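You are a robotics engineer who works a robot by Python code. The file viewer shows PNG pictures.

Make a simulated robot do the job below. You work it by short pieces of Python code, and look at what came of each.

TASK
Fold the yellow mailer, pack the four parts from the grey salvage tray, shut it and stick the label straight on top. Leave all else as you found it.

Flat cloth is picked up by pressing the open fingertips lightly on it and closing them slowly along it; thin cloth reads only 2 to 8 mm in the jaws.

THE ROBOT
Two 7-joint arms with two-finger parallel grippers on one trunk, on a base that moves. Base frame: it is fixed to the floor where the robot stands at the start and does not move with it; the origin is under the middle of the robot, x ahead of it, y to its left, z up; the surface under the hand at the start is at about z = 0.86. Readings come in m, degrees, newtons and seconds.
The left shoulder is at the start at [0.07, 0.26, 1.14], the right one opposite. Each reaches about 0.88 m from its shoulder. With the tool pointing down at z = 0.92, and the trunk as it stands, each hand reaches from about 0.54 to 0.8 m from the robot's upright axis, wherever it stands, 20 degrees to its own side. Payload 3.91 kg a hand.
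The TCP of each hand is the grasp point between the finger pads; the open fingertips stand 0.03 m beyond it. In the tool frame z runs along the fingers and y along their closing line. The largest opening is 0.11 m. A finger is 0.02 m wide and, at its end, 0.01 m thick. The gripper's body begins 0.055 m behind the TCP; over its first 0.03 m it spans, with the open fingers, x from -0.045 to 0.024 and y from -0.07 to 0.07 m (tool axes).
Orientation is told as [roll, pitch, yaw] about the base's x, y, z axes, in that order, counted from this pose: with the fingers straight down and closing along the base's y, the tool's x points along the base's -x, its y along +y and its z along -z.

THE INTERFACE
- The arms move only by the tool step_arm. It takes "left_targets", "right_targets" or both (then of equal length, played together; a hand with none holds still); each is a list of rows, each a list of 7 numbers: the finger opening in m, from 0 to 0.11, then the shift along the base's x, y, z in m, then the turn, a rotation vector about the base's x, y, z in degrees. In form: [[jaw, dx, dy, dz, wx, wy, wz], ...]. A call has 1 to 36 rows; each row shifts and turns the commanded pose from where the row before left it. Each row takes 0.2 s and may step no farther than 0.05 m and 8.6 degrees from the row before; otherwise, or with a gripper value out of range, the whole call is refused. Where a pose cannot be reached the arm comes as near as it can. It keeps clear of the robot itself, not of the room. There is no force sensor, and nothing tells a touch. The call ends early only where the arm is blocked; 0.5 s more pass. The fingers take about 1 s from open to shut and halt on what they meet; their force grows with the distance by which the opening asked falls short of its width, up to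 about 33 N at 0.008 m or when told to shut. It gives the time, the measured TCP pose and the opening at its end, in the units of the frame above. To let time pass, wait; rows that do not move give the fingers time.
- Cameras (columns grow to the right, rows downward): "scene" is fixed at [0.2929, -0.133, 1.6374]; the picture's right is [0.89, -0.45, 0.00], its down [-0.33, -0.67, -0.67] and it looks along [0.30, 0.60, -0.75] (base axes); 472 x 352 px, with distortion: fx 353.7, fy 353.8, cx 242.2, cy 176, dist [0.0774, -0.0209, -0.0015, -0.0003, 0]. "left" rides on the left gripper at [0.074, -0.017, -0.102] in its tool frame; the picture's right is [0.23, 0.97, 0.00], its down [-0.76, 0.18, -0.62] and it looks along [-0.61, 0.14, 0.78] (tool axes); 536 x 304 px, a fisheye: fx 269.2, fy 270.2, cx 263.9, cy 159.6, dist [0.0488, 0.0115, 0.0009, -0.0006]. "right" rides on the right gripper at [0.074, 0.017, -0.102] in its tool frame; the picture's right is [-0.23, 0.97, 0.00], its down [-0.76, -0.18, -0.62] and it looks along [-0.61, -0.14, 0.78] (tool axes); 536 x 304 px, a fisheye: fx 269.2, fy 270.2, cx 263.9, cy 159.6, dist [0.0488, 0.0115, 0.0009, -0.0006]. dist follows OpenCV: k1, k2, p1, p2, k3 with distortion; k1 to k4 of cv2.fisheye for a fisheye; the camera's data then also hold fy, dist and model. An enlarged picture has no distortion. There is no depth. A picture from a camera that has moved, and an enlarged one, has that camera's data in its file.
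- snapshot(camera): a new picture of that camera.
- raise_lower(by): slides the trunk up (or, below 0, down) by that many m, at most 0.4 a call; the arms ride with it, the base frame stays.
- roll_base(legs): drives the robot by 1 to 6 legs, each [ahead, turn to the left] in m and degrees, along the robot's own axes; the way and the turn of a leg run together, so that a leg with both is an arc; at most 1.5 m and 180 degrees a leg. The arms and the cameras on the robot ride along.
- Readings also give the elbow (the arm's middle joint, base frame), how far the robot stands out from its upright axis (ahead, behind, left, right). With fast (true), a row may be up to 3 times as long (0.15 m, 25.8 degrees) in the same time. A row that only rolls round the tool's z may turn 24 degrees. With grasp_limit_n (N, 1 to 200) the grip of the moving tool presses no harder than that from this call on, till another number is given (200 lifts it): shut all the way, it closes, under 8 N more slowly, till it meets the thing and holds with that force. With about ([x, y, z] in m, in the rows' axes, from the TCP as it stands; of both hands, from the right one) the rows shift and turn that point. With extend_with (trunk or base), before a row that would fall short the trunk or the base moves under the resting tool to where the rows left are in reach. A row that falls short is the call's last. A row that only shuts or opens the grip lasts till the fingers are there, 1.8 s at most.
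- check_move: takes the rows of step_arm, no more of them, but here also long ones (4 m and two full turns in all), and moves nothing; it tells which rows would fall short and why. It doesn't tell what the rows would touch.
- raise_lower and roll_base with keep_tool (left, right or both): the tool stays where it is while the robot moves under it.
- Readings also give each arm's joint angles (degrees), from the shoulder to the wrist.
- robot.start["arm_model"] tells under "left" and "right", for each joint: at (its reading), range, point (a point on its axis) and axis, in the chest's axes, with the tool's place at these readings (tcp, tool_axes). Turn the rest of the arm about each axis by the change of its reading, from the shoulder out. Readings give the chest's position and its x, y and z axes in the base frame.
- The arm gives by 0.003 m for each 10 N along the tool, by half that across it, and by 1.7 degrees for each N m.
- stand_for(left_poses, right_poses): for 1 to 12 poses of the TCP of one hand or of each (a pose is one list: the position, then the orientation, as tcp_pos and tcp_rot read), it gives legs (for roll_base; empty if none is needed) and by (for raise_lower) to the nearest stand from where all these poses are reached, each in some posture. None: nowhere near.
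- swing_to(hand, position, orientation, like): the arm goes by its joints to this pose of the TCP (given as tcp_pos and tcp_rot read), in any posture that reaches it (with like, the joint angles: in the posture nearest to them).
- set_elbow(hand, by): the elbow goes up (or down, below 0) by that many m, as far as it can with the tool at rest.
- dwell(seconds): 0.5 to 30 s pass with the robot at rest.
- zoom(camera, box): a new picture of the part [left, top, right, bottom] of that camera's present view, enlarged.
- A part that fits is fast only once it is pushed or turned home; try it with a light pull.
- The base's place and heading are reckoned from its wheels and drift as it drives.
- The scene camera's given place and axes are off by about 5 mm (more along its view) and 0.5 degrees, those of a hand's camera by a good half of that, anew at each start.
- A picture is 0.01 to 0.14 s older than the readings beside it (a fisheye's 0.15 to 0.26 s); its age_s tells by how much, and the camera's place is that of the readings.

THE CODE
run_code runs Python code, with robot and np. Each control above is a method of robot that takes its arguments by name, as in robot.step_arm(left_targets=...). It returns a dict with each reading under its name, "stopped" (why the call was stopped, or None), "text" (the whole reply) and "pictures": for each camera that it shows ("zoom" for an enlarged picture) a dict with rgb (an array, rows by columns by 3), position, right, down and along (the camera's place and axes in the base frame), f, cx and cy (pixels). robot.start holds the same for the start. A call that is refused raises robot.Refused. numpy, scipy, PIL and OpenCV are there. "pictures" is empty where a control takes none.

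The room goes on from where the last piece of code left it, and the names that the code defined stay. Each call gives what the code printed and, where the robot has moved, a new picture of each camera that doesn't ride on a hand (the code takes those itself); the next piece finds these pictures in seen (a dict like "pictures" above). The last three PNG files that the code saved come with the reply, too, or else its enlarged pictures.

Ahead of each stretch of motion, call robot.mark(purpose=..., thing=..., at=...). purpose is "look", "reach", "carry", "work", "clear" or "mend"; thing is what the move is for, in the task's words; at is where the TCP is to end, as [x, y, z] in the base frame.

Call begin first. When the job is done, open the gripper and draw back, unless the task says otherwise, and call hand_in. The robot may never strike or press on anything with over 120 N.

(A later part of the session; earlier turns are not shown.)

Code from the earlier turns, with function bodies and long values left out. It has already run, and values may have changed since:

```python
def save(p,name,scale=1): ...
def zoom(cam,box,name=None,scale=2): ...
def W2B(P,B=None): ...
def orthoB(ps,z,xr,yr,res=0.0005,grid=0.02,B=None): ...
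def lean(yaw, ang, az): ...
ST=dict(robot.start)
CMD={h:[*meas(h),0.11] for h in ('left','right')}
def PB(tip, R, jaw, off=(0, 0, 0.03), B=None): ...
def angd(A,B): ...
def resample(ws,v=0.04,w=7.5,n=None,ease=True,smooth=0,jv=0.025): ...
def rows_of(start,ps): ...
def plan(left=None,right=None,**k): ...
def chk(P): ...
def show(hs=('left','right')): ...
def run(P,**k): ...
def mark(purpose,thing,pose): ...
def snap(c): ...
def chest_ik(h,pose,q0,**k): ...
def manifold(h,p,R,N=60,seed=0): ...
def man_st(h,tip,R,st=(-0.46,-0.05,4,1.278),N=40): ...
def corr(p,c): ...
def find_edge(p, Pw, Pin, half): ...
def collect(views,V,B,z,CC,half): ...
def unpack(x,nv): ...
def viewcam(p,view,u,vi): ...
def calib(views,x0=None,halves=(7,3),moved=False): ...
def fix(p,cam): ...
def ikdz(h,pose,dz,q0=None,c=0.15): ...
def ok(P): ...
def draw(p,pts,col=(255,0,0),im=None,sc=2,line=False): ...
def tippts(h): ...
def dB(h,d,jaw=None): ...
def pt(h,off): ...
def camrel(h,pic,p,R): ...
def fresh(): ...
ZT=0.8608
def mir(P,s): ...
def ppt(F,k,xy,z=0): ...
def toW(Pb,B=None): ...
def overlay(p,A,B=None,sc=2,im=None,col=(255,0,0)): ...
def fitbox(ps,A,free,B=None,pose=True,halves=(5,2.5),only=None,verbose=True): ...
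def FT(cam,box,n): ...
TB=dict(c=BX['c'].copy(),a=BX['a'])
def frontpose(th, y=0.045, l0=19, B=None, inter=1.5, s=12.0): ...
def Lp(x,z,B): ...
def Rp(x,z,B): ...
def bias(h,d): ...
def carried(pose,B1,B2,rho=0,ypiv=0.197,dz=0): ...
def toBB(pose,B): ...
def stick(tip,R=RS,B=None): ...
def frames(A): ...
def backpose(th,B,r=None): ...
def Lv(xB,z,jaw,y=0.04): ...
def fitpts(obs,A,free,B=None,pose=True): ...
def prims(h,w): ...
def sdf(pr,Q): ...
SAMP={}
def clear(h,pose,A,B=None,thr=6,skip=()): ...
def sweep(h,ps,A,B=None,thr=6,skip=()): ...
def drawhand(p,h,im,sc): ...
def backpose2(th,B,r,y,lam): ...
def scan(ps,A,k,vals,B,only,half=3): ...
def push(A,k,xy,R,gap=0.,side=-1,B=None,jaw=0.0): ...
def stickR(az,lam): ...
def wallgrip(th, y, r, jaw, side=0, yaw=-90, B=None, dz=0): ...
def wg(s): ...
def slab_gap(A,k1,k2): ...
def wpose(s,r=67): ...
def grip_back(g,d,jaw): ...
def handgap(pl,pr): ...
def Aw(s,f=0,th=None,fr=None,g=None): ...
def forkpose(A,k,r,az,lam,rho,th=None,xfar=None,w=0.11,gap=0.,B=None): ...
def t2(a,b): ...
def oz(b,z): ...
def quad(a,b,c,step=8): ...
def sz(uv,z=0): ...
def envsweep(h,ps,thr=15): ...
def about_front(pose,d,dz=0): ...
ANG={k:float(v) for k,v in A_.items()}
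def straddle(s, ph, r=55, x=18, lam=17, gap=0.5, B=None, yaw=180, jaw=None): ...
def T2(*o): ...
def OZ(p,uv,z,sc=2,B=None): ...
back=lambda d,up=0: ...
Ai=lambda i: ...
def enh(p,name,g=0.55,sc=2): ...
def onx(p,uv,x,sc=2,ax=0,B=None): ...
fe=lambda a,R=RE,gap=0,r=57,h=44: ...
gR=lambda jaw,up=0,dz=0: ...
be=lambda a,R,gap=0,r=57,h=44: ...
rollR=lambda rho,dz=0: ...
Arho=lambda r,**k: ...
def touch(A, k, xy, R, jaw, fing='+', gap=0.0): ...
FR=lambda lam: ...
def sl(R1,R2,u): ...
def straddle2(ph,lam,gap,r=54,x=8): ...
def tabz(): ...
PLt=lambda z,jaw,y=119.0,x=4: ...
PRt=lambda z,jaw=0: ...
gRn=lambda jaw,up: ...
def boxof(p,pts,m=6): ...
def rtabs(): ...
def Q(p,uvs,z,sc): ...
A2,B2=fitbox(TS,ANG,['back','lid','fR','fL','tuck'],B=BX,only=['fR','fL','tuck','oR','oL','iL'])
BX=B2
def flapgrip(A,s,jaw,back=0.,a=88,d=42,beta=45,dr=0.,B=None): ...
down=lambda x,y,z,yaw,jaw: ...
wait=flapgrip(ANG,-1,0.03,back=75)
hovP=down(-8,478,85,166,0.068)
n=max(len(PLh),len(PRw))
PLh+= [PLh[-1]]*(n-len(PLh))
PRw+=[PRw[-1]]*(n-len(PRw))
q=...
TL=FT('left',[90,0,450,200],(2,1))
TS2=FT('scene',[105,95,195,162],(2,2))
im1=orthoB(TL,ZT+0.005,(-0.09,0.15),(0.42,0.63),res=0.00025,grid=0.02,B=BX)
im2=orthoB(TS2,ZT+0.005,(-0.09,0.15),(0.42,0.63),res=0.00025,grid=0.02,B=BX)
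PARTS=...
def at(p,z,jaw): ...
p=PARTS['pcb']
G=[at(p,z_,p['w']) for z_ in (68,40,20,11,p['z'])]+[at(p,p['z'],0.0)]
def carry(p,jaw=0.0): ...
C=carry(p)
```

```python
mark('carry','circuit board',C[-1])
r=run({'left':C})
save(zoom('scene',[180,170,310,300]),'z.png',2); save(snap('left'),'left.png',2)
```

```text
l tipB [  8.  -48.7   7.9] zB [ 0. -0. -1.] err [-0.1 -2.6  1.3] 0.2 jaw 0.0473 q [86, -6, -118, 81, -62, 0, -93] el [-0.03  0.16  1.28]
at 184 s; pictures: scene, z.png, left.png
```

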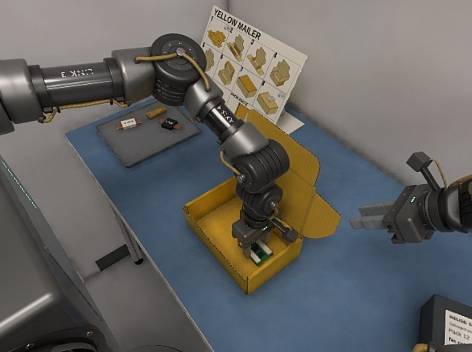

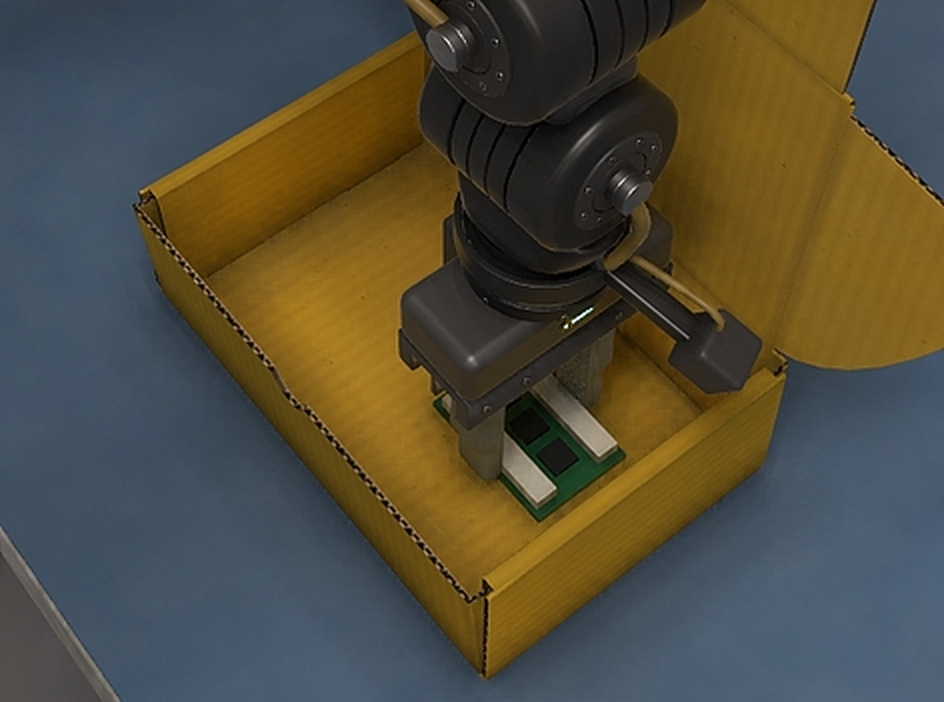

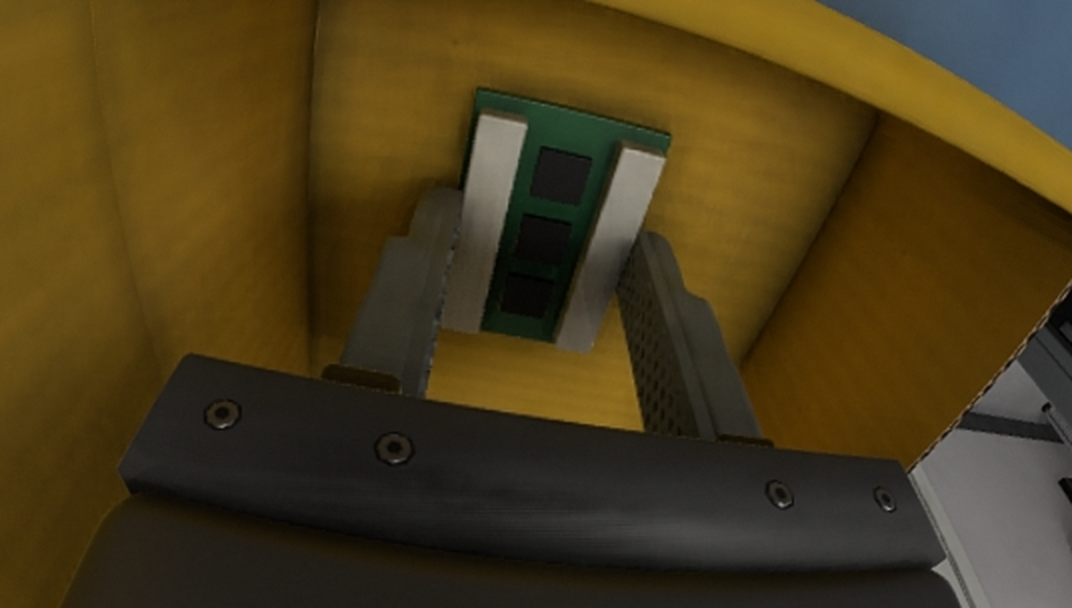

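```python
def fetch(q,p,wrel):
    x,y=q['to']; zf=q['z']-2.4; cx,cy=p['c']; yw=p['yaw']; u=lambda f:90+(yw-90)*f; w=p['w']
    pre=[down(x,y,zf,90,wrel),down(x,y,zf+8,90,wrel),down(x,y,zf+30,90,wrel)]
    y1=min(y+22,60)
    ws=[pre[-1],down(min(x,x*0.6-2),y1-10,78,90,wrel),down(min(x,-8),y1+25,104,u(0.03),w),down(min(x,-15),170,108,u(0.15),w),down(cx-0.5*(cx+15),cy-0.42*(cy-150),100,u(0.62),w),down(cx-0.06*(cx+15),cy-22,70,u(0.96),w),at(p,38,w)]
    return pre+resample(ws,v=0.044,w=8,smooth=1,ease=False)+[at(p,p['z']+11,w),at(p,p['z']+2.5,w),at(p,p['z'],w),at(p,p['z'],0.0)]
def chk(C,w=None):
    print(len(C),[(toBB(c,BX)[0]*1e3).round().astype(int).tolist() for c in C[::2]])
    sweep('left',[[c[0],c[1],w or c[2]] for c in C],ANG,thr=7,skip=('base','table')); envsweep('left',[c for c in C if toBB(c,BX)[0][2]>0.035]); return ok({'left':C})
p=PARTS['black']; Fh=fetch(PARTS['pcb'],p,0.058)
if chk(Fh):
    mark('reach','black fuse in the grey salvage tray',Fh[-1]); r=run({'left':Fh})
save(zoom('scene',[115,105,195,165]),'z.png',2); save(snap('left'),'left.png',2); save(zoom('scene',[180,170,310,300]),'z2.png',2)
```

```text
21 [[8, -46, 7], [8, -46, 37], [-6, 3, 98], [-12, 88, 106], [-10, 175, 107], [11, 260, 104], [36, 344, 98], [65, 425, 81], [88, 491, 38], [88, 491, 10], [88, 491, 7]]
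   0 {'body/lid': 7}
  env 14 {'tip+/tray': 14, 'tip-/tray': 14}
l tipB [ 87.8 491.3   7. ] zB [ 0. -0. -1.] err [ 0.   0.4 -0.5] 0.2 jaw 0.0413 q [86, 44, -126, 58, -55, 17, -136] el [-0.12  0.47  1.28]
at 190 s; pictures: scene, z.png, left.png, z2.png
```

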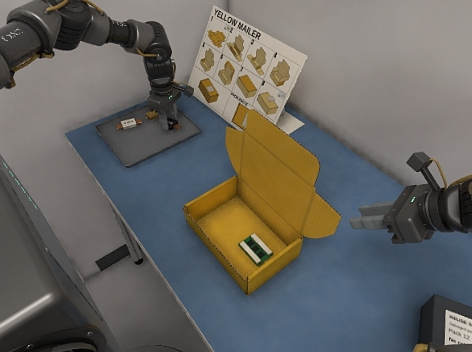

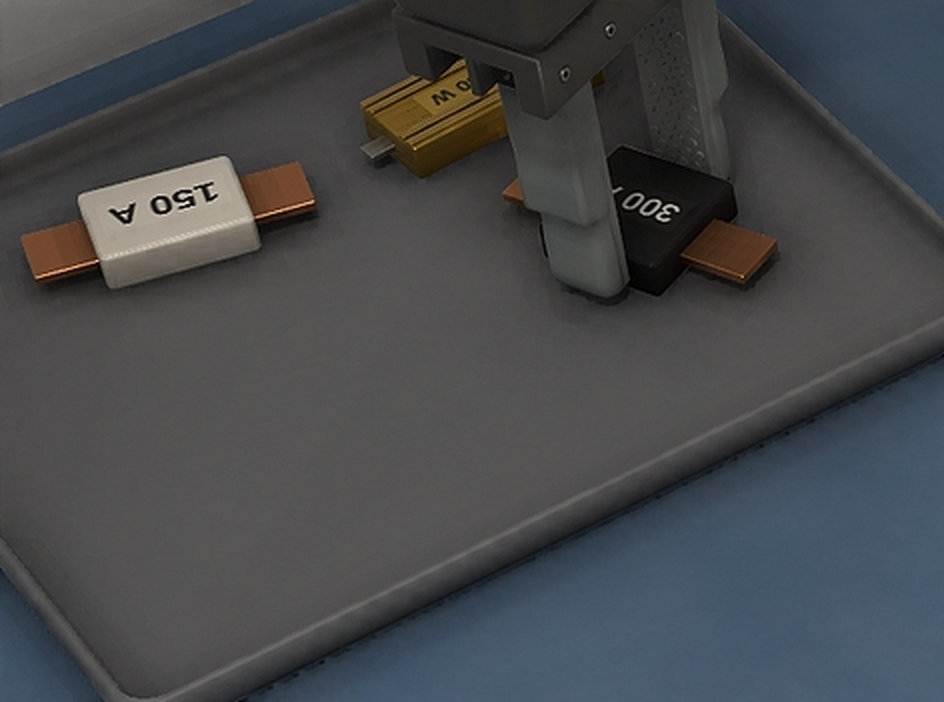

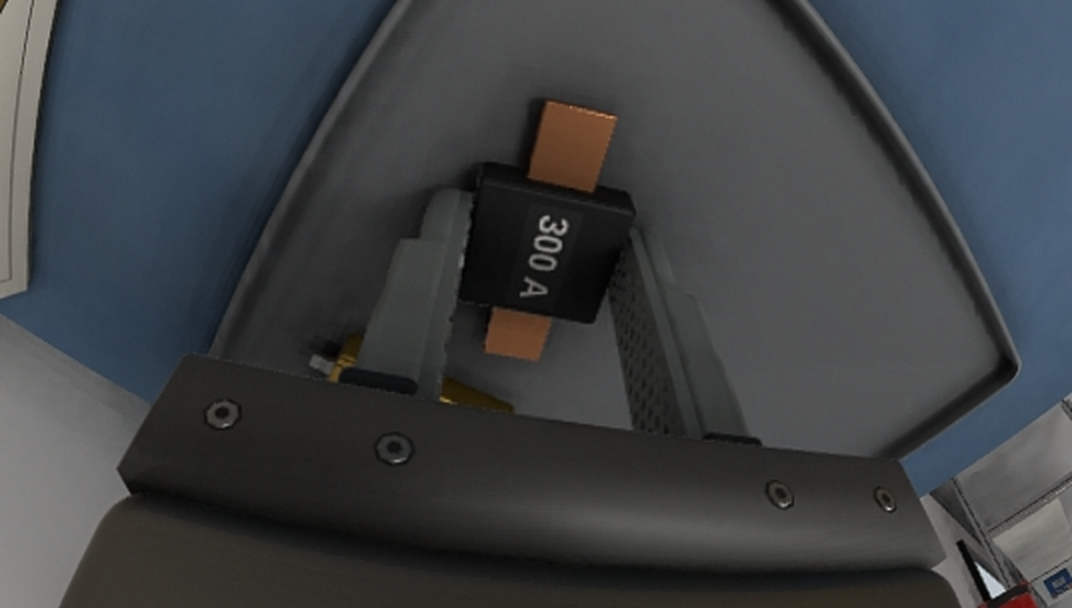

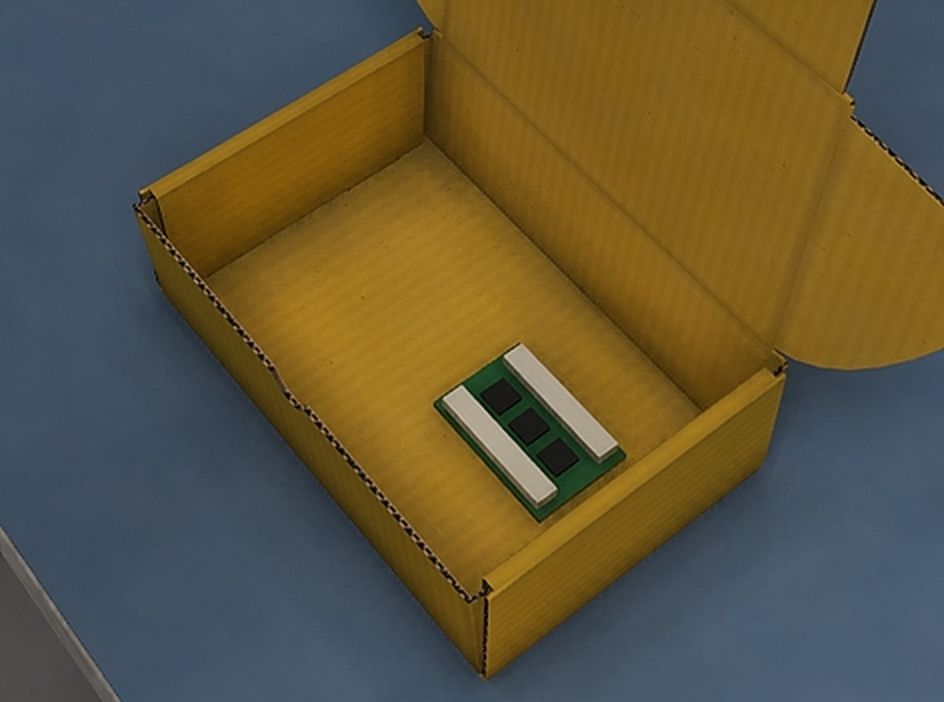

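```python
def partclear(C,hl=43,hw=22):
    F=frames(ANG); out=[]
    for c in C:
        m=99
        for k in('oL','sL','iL','iR','front','back','lid','fL'):
            Qq=(toW(ppt(F,k,SAMP[k]),BX)-c[0])@c[1]*1e3; m=min(m,sdf(('p','b',(0,0,25),(hl,hw,9)),Qq).min()-1.15)
        out.append(int(m))
    return out
def carry(p,jaw=0.0):
    x,y=p['to']; cx,cy=p['c']; yw=p['yaw']; u=lambda f:yw+(90-yw)*f
    ws=[at(p,p['z']+22,jaw),down(cx-0.1*(cx+20),cy-25,68,u(0.12),jaw),down(cx-0.55*(cx+20),cy-0.42*(cy-150),108,u(0.55),jaw),down(min(x*0.7,-15),165,114,u(0.95),jaw),down(min(x,x*0.5-3),y+(28 if y<0 else 14),108,90,jaw),down(x,y,66,90,jaw),down(x,y,34,90,jaw)]
    zf=p['z']-2.4
    return [at(p,p['z']+7,jaw),ws[0]]+resample(ws,v=0.044,w=8,smooth=1,ease=False)+[down(x,y,zf+12,90,jaw),down(x,y,zf+3,90,jaw),down(x,y,zf,90,jaw)]
C=carry(p); pc=partclear(C); print(pc)
if chk(C,0.042) and min(pc)>=9:
    mark('carry','black fuse',C[-1]); r=run({'left':C})
save(zoom('scene',[180,170,310,300]),'z.png',2); save(snap('left'),'left.png',2)
```

```text
[99, 99, 99, 99, 99, 99, 99, 79, 67, 38, 27, 25, 15, 19, 25, 25, 25, 25]
18 [[88, 491, 14], [77, 465, 59], [48, 395, 92], [22, 317, 108], [2, 235, 112], [-10, 152, 113], [0, 74, 101], [8, 46, 34], [8, 46, 8]]
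   16 {'body/lid': 7}
   17 {'body/lid': 7}
l tipB [ 8.3 45.2  6.4] zB [ 0.   -0.01 -1.  ] err [ 0.3 -0.6  1.3] 0.3 jaw 0.0413 q [85, 8, -117, 92, -62, -6, -97] el [-0.03  0.25  1.27]
at 194 s; pictures: scene, z.png, left.png
```

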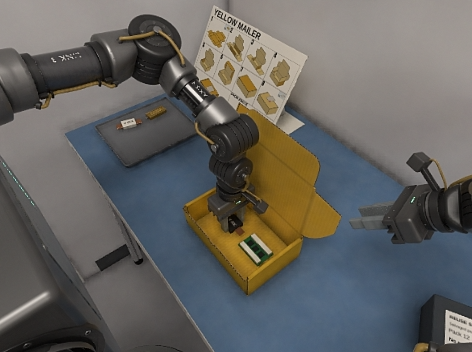

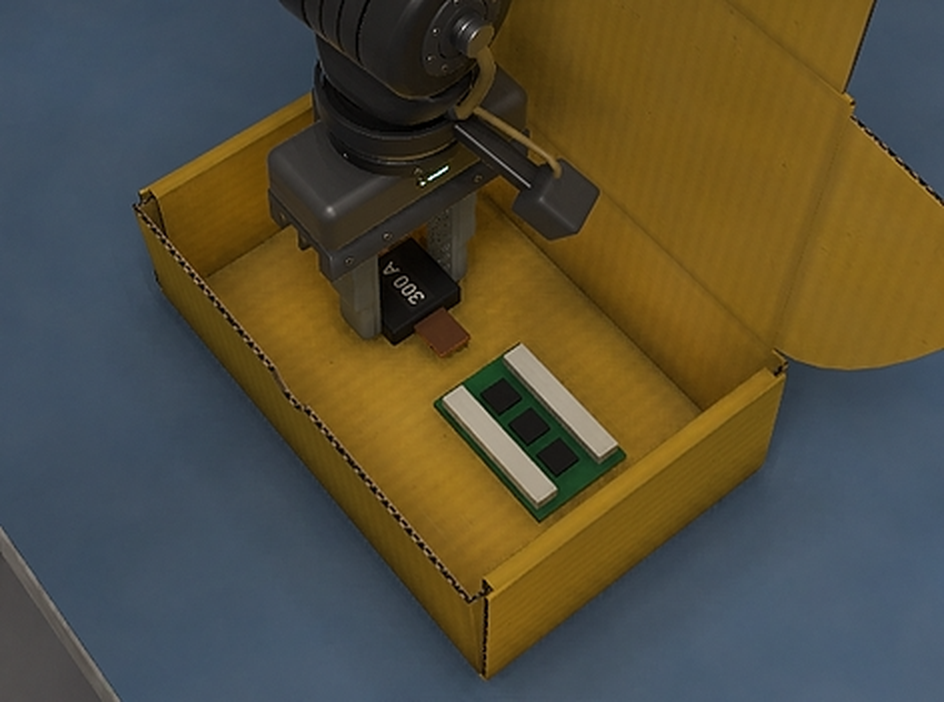

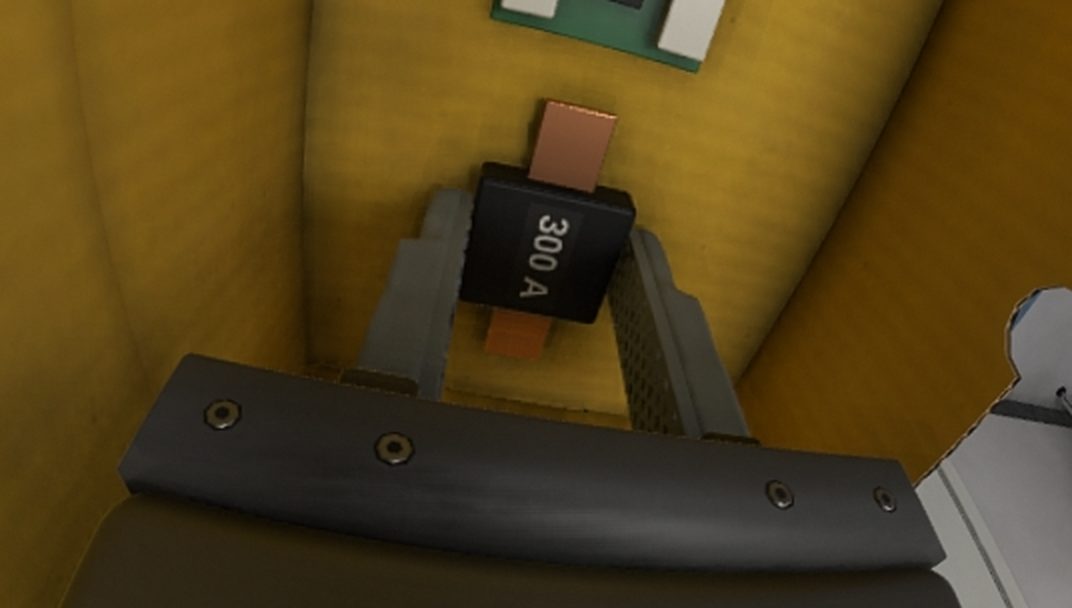

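```python
p=PARTS['res']; Fh=fetch(PARTS['black'],p,0.052)
if chk(Fh):
    mark('reach','gold resistor in the grey salvage tray',Fh[-1]); r=run({'left':Fh})
save(zoom('scene',[115,95,195,155]),'z.png',2); save(snap('left'),'left.png',2)
TS=FT('scene',[180,170,310,300],(2,2)); save(orthoB(TS,ZT+0.004,(-0.09,0.09),(-0.13,0.13),res=0.00025,grid=0.02,B=BX),'z2.png')
```

```text
22 [[8, 46, 5], [8, 46, 35], [-6, 84, 97], [-12, 164, 107], [1, 243, 105], [18, 320, 103], [36, 397, 98], [56, 471, 85], [76, 542, 64], [83, 569, 19], [83, 569, 8]]
   0 {'body/lid': 7}
  env 15 {'tip+/tray': 14, 'tip-/tray': 14}
l tipB [ 84.5 568.5   6.2] zB [ 0.  0. -1.] err [ 1.1 -0.7 -1.8] 0.2 jaw 0.0274 q [80, 42, -122, 34, -59, 26, -85] el [-0.12  0.46  1.25]
at 200 s; pictures: scene, z.png, left.png, z2.png
```

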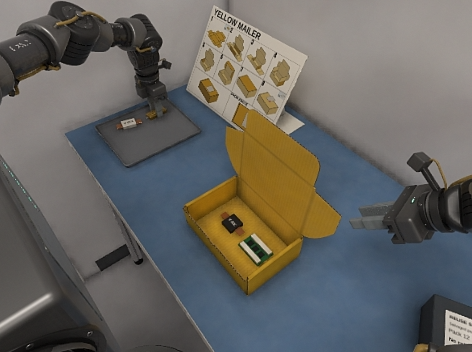

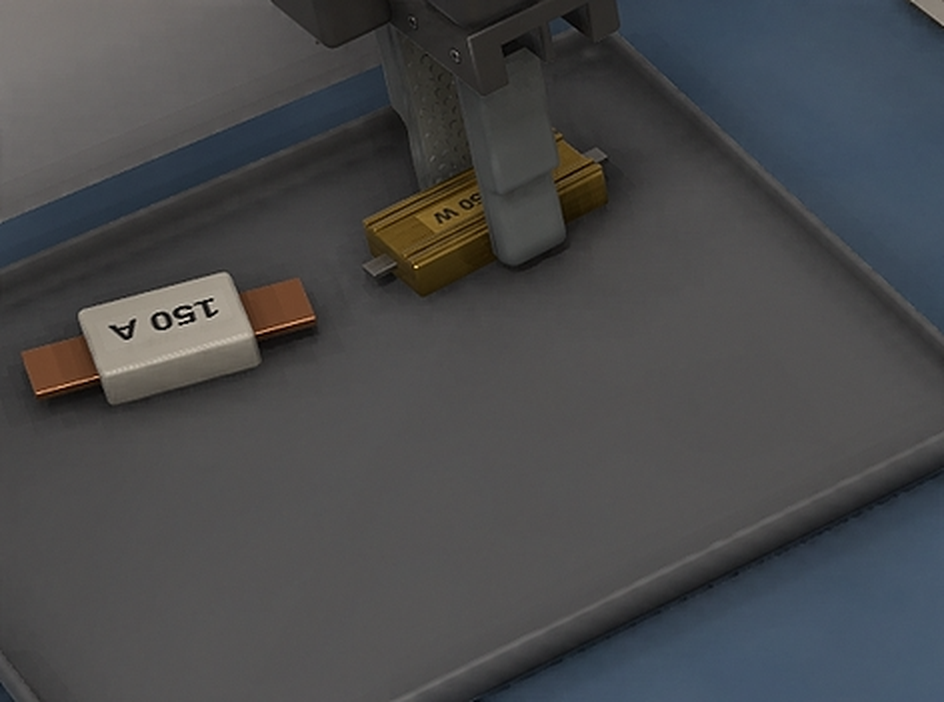

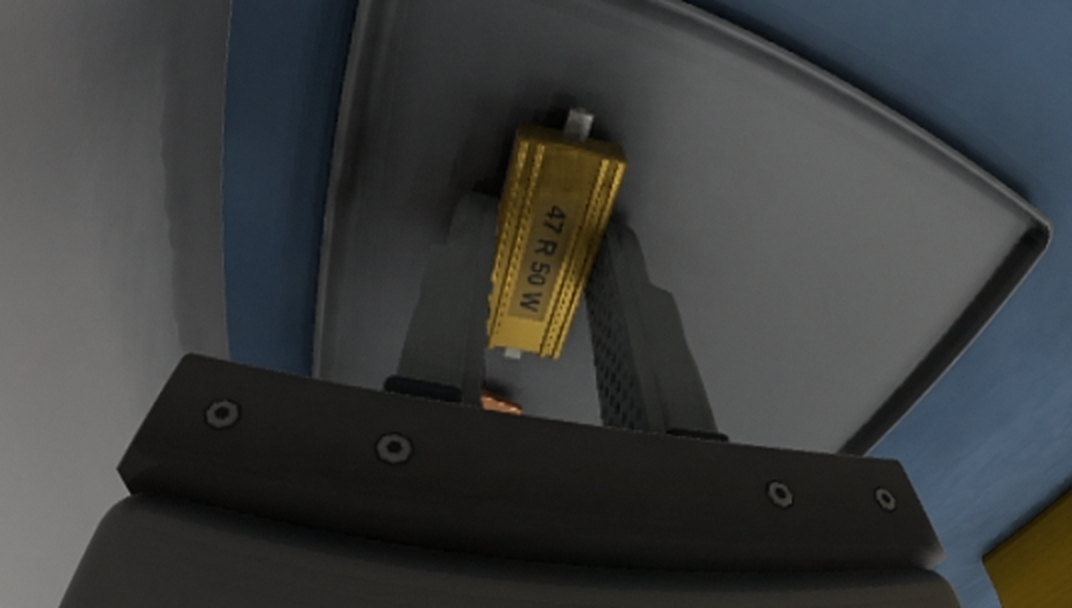

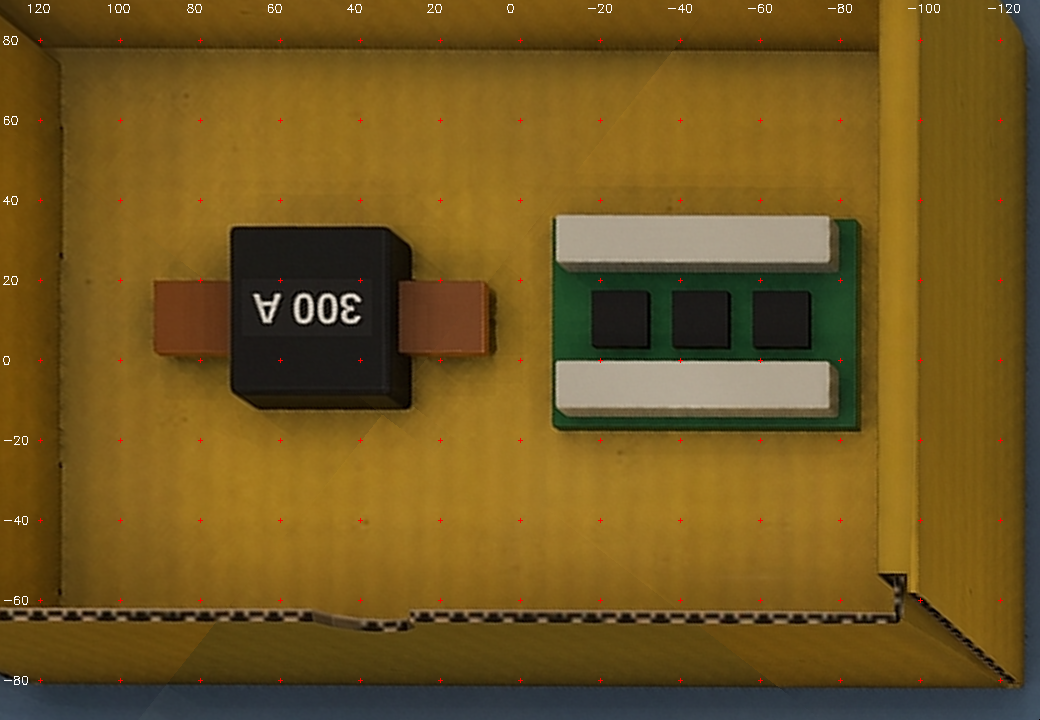

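```python
p['to']=(-45.5,-46); C=carry(p)
for i,dz in((-1,-1.0),(-2,-0.6)): C[i][0]=C[i][0]+[0,0,dz/1e3]
pc=partclear(C,41,14); print(pc)
if chk(C,0.028) and min(pc)>=9:
    mark('carry','gold resistor',C[-1]); r=run({'left':C})
save(zoom('scene',[180,170,310,300]),'z.png',2); save(snap('left'),'left.png',2)
```

```text
[99, 99, 99, 99, 99, 99, 99, 99, 99, 99, 99, 83, 46, 27, 26, 25, 40, 33, 26, 22, 20, 19, 19]
23 [[83, 569, 15], [76, 550, 54], [59, 498, 80], [40, 438, 96], [21, 371, 108], [0, 288, 111], [-22, 204, 113], [-35, 118, 112], [-42, 31, 110], [-45, -35, 73], [-45, -46, 18], [-45, -46, 5]]
l tipB [-45.1 -48.2   5.8] zB [ 0. -0. -1.] err [ 0.3 -2.2  1.2] 0.2 jaw 0.0274 q [83, -5, -116, 92, -64, -8, -84] el [-0.03  0.16  1.27]
at 205 s; pictures: scene, z.png, left.png
```

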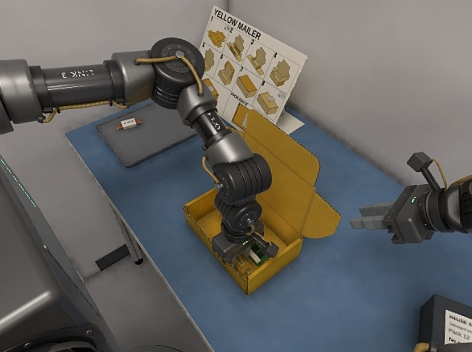

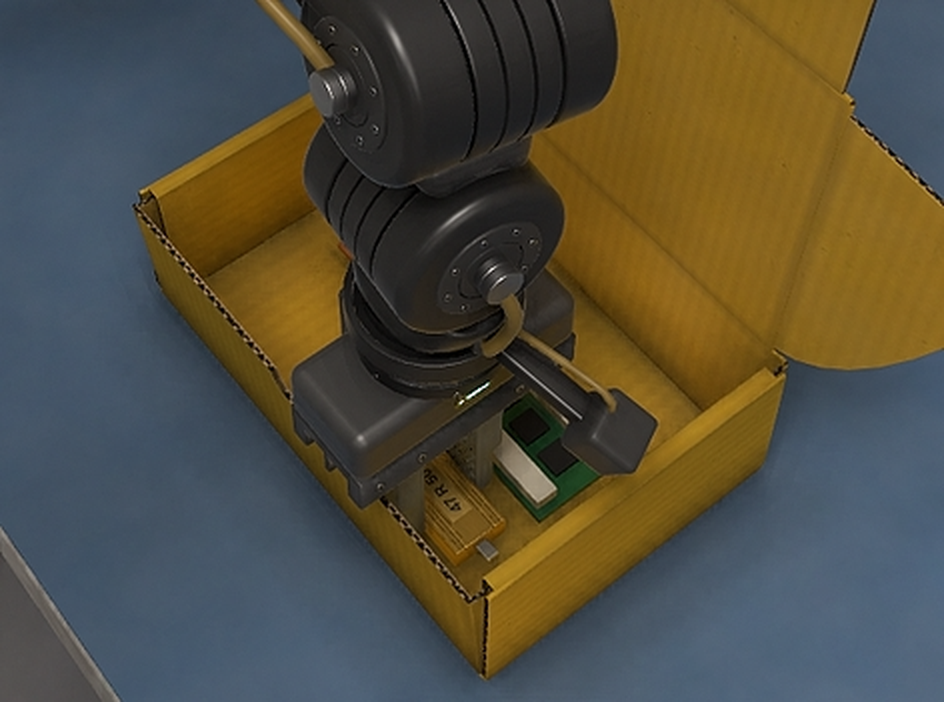

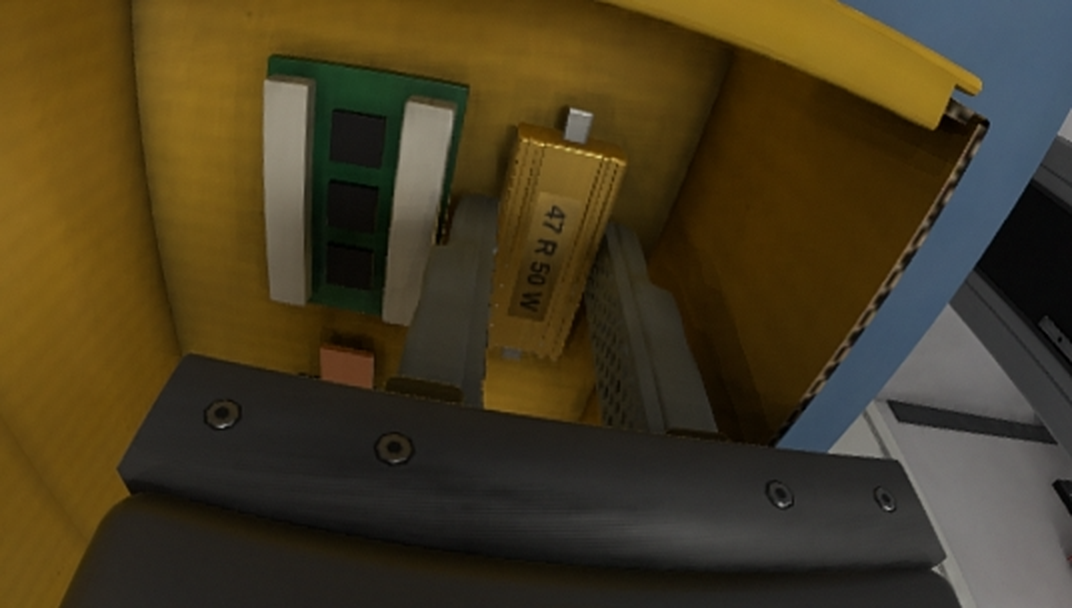

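```python
def fetch2(q,p,wrel):
    x,y=q['to']; zf=toBB(CMD['left'],BX)[0][2]*1e3; cx,cy=p['c']; yw=p['yaw']; u=lambda f:90+(yw-90)*f; w=p['w']
    pre=[down(x,y,zf,90,wrel),down(x,y,zf+8,90,wrel),down(x,y,zf+30,90,wrel)]
    ws=[pre[-1],down(-39,y+18,76,90,wrel),down(-32,y+75,102,u(0.04),wrel+0.005),down(-26,170,108,u(0.25),w),down(-21,390,98,u(0.72),w),down(cx,cy-24,68,u(0.97),w),at(p,38,w)]
    return pre+resample(ws,v=0.044,w=8,smooth=1,ease=False)+[at(p,p['z']+11,w),at(p,p['z']+2.5,w),at(p,p['z'],w),at(p,p['z'],0.0)]
p=PARTS['white']; p['z']=8.2; Fh=fetch2(PARTS['res'],p,0.0335)
if chk(Fh):
    mark('reach','white fuse in the grey salvage tray',Fh[-1]); r=run({'left':Fh})
save(zoom('scene',[100,95,180,155]),'z.png',2); save(snap('left'),'left.png',2); save(zoom('scene',[180,170,310,300]),'z2.png',2); fresh(); show(('left',))
```

```text
23 [[-45, -46, 5], [-45, -46, 35], [-35, 7, 90], [-29, 88, 105], [-26, 172, 107], [-24, 255, 104], [-22, 339, 100], [-20, 422, 92], [-18, 504, 76], [-16, 573, 38], [-16, 573, 11], [-16, 573, 8]]
   0 {'fin+/front': 5, 'car+/front': 6}
   1 {'fin+/front': 6}
  env 15 {'tip+/tray': 14, 'tip-/tray': 14}
l tipB [-14.8 571.9   7.4] zB [ 0. -0. -1.] err [ 1.4 -1.  -0.8] 0.2 jaw 0.0314 q [87, 62, -124, 72, -54, 10, -92] el [-0.22  0.54  1.29]
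l tipB [-17.2 572.5   8.1] zB [ 0. -0. -1.] err [-0.9 -0.4 -0.1] 0.2 jaw 0.0314 q [87, 62, -124, 72, -54, 10, -92] el [-0.22  0.54  1.29]
at 211 s; pictures: scene, z.png, left.png, z2.png
```

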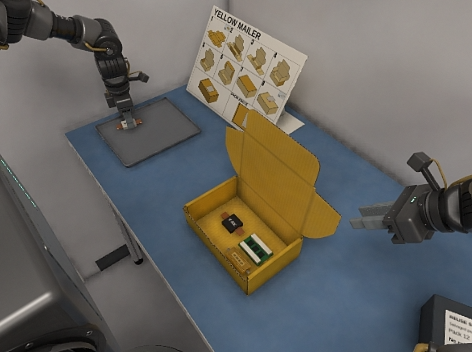

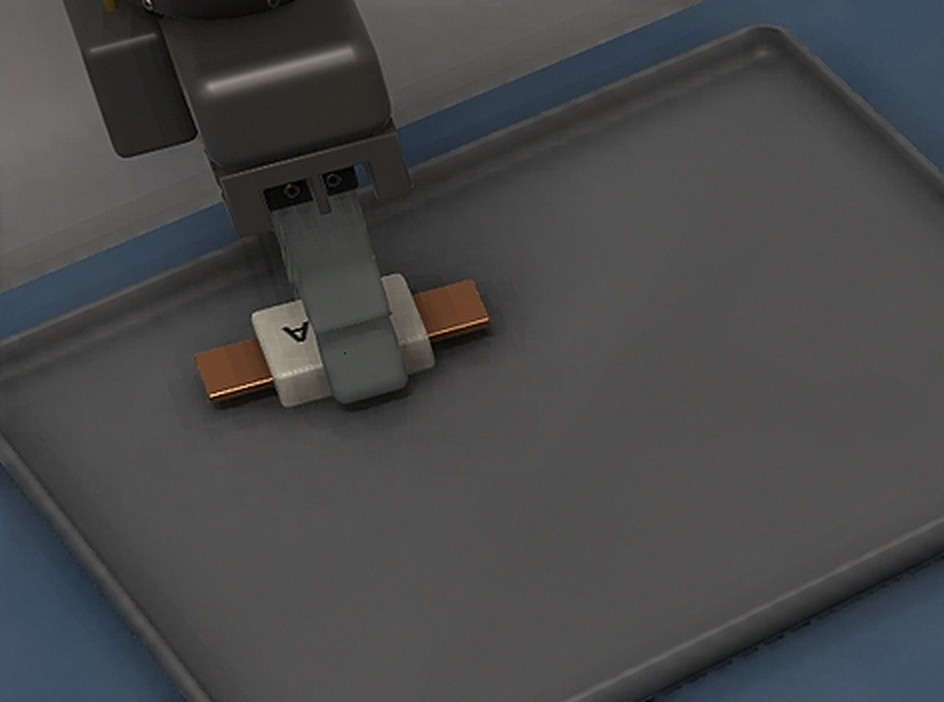

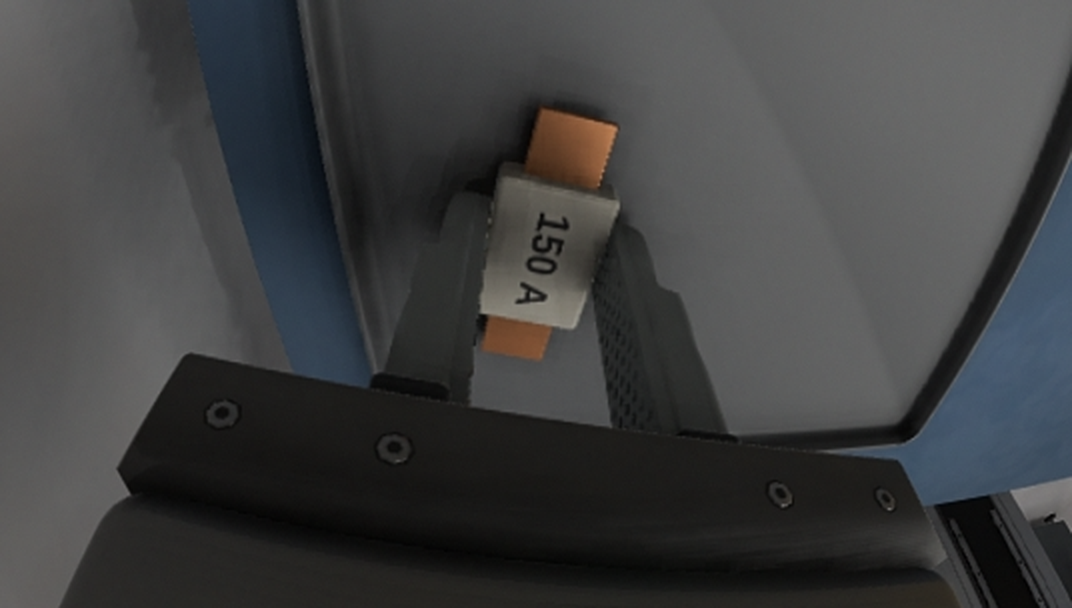

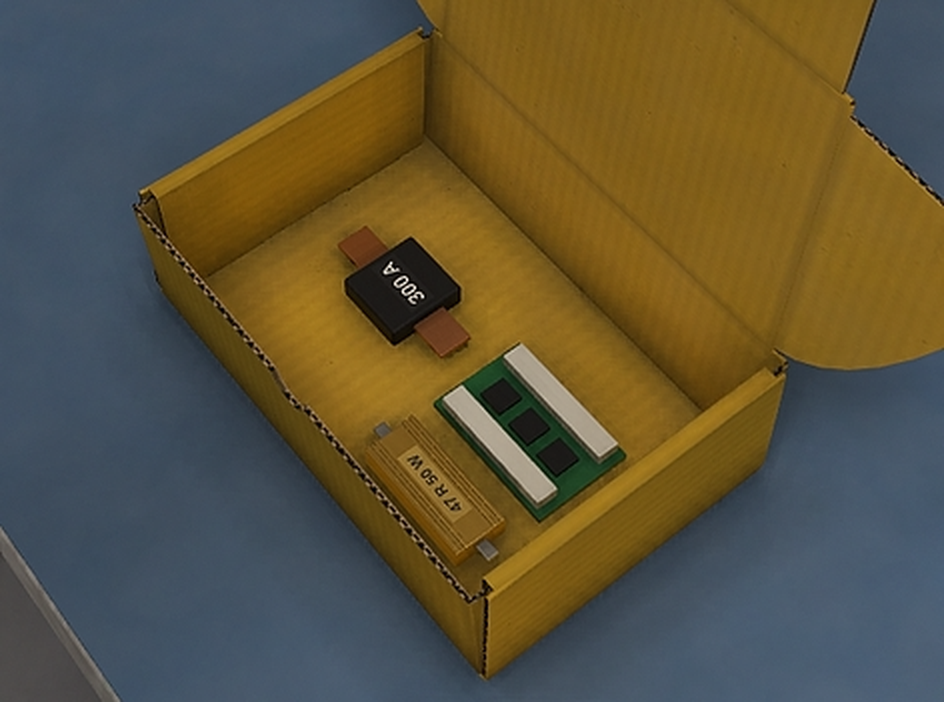

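```python
p['to']=(-43.3,45); C=carry(p)
for i,dz in((-1,-0.8),(-2,-0.5)): C[i][0]=C[i][0]+[0,0,dz/1e3]
pc=partclear(C,41,16); print(pc)
if chk(C,0.032) and min(pc)>=9:
    mark('carry','white fuse',C[-1]); r=run({'left':C})
save(zoom('scene',[180,170,310,300]),'z.png',2); save(snap('left'),'left.png',2); save(zoom('scene',[190,55,290,140]),'card.png',2.5)
```

```text
[99, 99, 99, 99, 99, 99, 99, 99, 99, 99, 77, 41, 27, 25, 15, 21, 22, 20, 20, 19]
20 [[-16, 573, 15], [-17, 549, 58], [-17, 482, 85], [-18, 408, 103], [-22, 326, 110], [-26, 240, 112], [-32, 154, 113], [-41, 74, 101], [-43, 45, 34], [-43, 45, 8]]
l tipB [-43.4  43.4   5.5] zB [ 0. -0. -1.] err [-0.1 -1.5  0.5] 0.4 jaw 0.0313 q [85, 8, -118, 103, -63, -11, -88] el [-0.03  0.25  1.27]
at 215 s; pictures: scene, z.png, left.png, card.png
```

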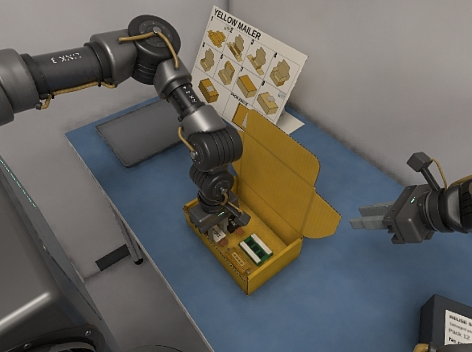

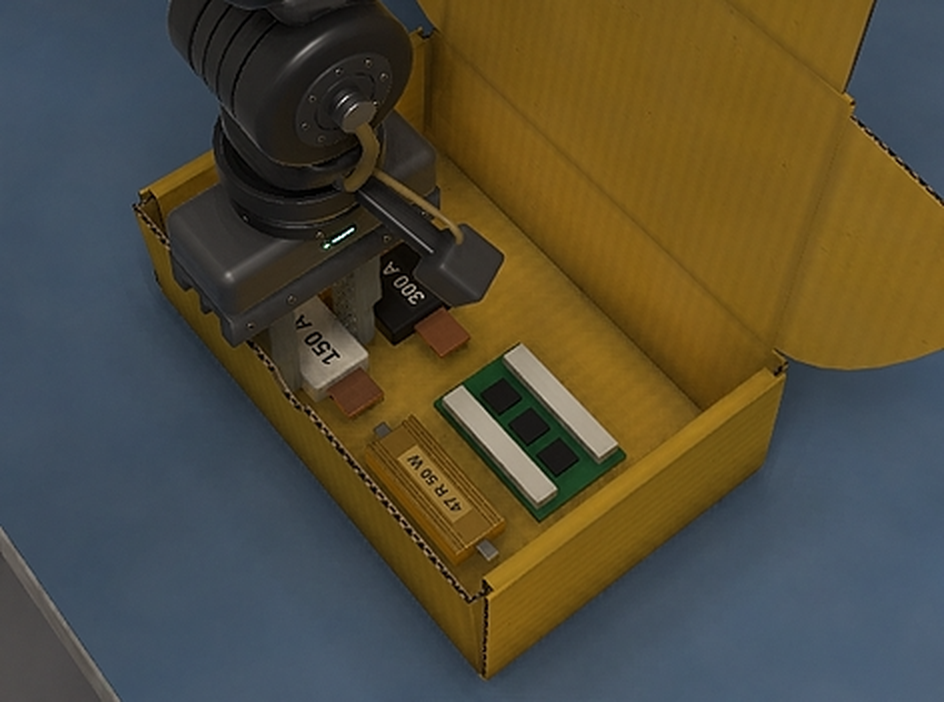

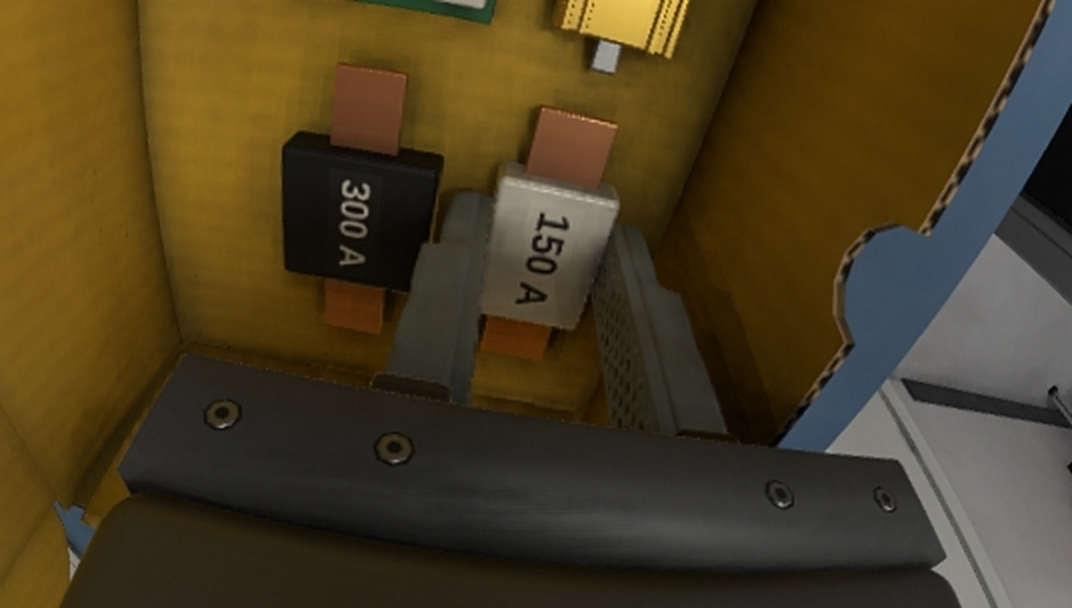

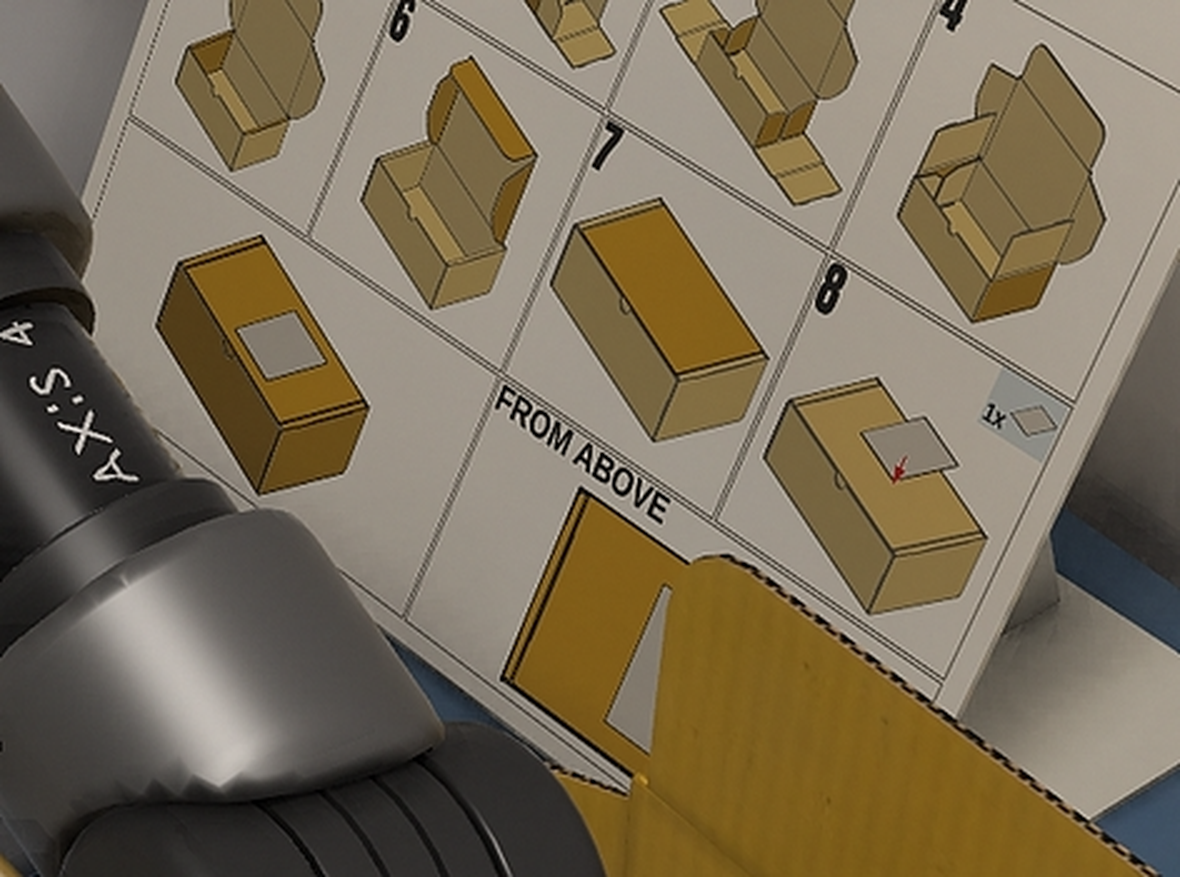

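```python
def AL(al,fl=None,fr=None,th=0,back=None):
    b=back or ANG['back']; return dict(ANG,back=b,lid=al+90-b,fL=ANG['fL'] if fl is None else fl,fR=ANG['fR'] if fr is None else fr,tuck=th)
al0=ANG['back']+ANG['lid']-90; print(al0)
x,y=PARTS['white']['to']; zf=toBB(CMD['left'],BX)[0][2]*1e3; wr=0.037
pre=[down(x,y,zf,90,wr),down(x,y,zf+8,90,wr),down(x,y,zf+30,90,wr)]
fgL=lambda b,j=0.03:flapgrip(ANG,1,j,back=b); fgR=lambda b,j=0.03:flapgrip(ANG,-1,j,back=b)
ws=[pre[-1],down(-38,60,85,90,wr),PB([-0.020,0.125,0.135],stickR(90,12),wr),PB([0.035,0.205,0.195],stickR(90,32),wr),fgL(72,wr),fgL(45,0.03)]
PLa=pre+resample(ws,v=0.04,w=8,smooth=1,ease=False)+[fgL(24,0.026),fgL(8,0.022),fgL(0,0.016)]
PRa=[list(CMD['right'])]*(len(PLa)-5)+[fgR(66),fgR(46),fgR(24,0.026),fgR(8,0.022),fgR(0,0.016)]
print(len(PLa)); sweep('left',PLa,ANG,thr=6,skip=('base','table')); sweep('right',PRa[-5:],ANG,thr=6); envsweep('left',PLa); envsweep('right',PRa[-5:]); print(ok({'left':PLa,'right':PRa}))
us=np.r_[0.04,np.linspace(0.113,0.965,12),1.0]
AFs=[AL(al0,ANG['fL']+(94-ANG['fL'])*u,ANG['fR']+(94-ANG['fR'])*u) for u in us]
ATs=[AL(a,94,94,back=ANG['back']+1.0*min(1,(a-al0)/30)) for a in (-2,5,12,19,26,33,38)]
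FLs=[flapgrip(A,1,0,dr=0.8) for A in AFs+ATs]; FRs=[flapgrip(A,-1,0,dr=0.8) for A in AFs+ATs]
print(max(angd(a[1],b[1]) for a,b in zip(FRs[1:],FRs[:-1])))
AA=AFs+ATs
print('L'); sweep('left',FLs,lambda i:AA[i],thr=10,skip=('fL',)); print('R'); sweep('right',FRs,lambda i:AA[i],thr=10,skip=('fR',))
print([handgap(a,b)[0] for a,b in zip(FLs[10:],FRs[10:])]); envsweep('left',FLs); envsweep('right',FRs)
print(ok({'left':PLa+FLs[:36-len(PLa)],'right':PRa+FRs[:36-len(PLa)]}))
print(robot.check_move(left_targets=rows_of(CMD['left'],PLa[::2]+FLs),right_targets=rows_of(CMD['right'],PRa[::2]+FRs))['text'])
for h,ps_ in(('left',PLa+FLs),('right',FRs)):
    q=np.array(ST[h+'_joint angles'],float)
    for i,p_ in enumerate(ps_):
        q,e,pts=chest_ik(h,p_,q,it=30)
        if i>len(ps_)-9 and i%2==0: print(h,q.round(),W2B(pts[3],TB).round(2),W2B(pts[4],TB).round(2))
```

```text
-6.380845450567463
16
   0 {'fin+/front': 6}
True
8.227935493022173
L
R
[136, 110, 84, 65, 65, 65, 65, 65, 65, 65, 65]
left hand would fall short: row 32, 33, 34, 35, 36 (row 32: the arm would meet the other arm; short by 0.005 m and 2.0 degrees; another posture of the arm reaches the last pose; with extend_with the robot looks for a place from which the rows are in reach)
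right hand would fall short: row 33, 34, 35, 36 (row 33: joint 2, 5 at its end (1 is at the shoulder); short by 0.015 m and 6.0 degrees; another posture of the arm reaches the last pose; with extend_with the robot looks for a place from which the rows are in reach)
False
left hand would fall short: row 24, 25, 26, 27, 28, 29 (row 24: the arm would meet the other arm; short by 0.005 m and 2.0 degrees; another posture of the arm reaches the last pose; with extend_with the robot looks for a place from which the rows are in reach)
right hand would fall short: row 25, 26, 27, 28, 29 (row 25: joint 2, 5 at its end (1 is at the shoulder); short by 0.015 m and 6.0 degrees; another posture of the arm reaches the last pose; with extend_with the robot looks for a place from which the rows are in reach)
left [ 104.    5. -126.  131.  -84.  -45.   45.] [-0.03  0.22  1.39] [-0.11  0.05  1.25]
left [ 107.  -18. -147.  132.  -84.  -52.   77.] [-0.05  0.08  1.4 ] [-0.15  0.02  1.2 ]
left [ 101.  -12. -147.  125.  -84.  -61.   69.] [-0.03  0.12  1.37] [-0.12  0.02  1.17]
left [  82.    9. -147.  124.  -13. -115.  -19.] [-0.03  0.25  1.24] [-0.14  0.12  1.08]
right [ 105.   -8. -125.  123.  -84.  -36.   53.] [-0.02 -0.23  1.4 ] [-0.12 -0.07  1.25]
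right [ 106.  -23. -141.  125.  -84.  -43.   75.] [-0.05 -0.14  1.39] [-0.16 -0.07  1.2 ]
right [ 101.  -23. -147.  119.  -84.  -51.   75.] [-0.05 -0.15  1.36] [-0.14 -0.07  1.16]
right [  96.  -23. -147.  110.  -84.  -55.   69.] [-0.05 -0.15  1.33] [-0.12 -0.05  1.13]
at 215 s; pictures: scene
```

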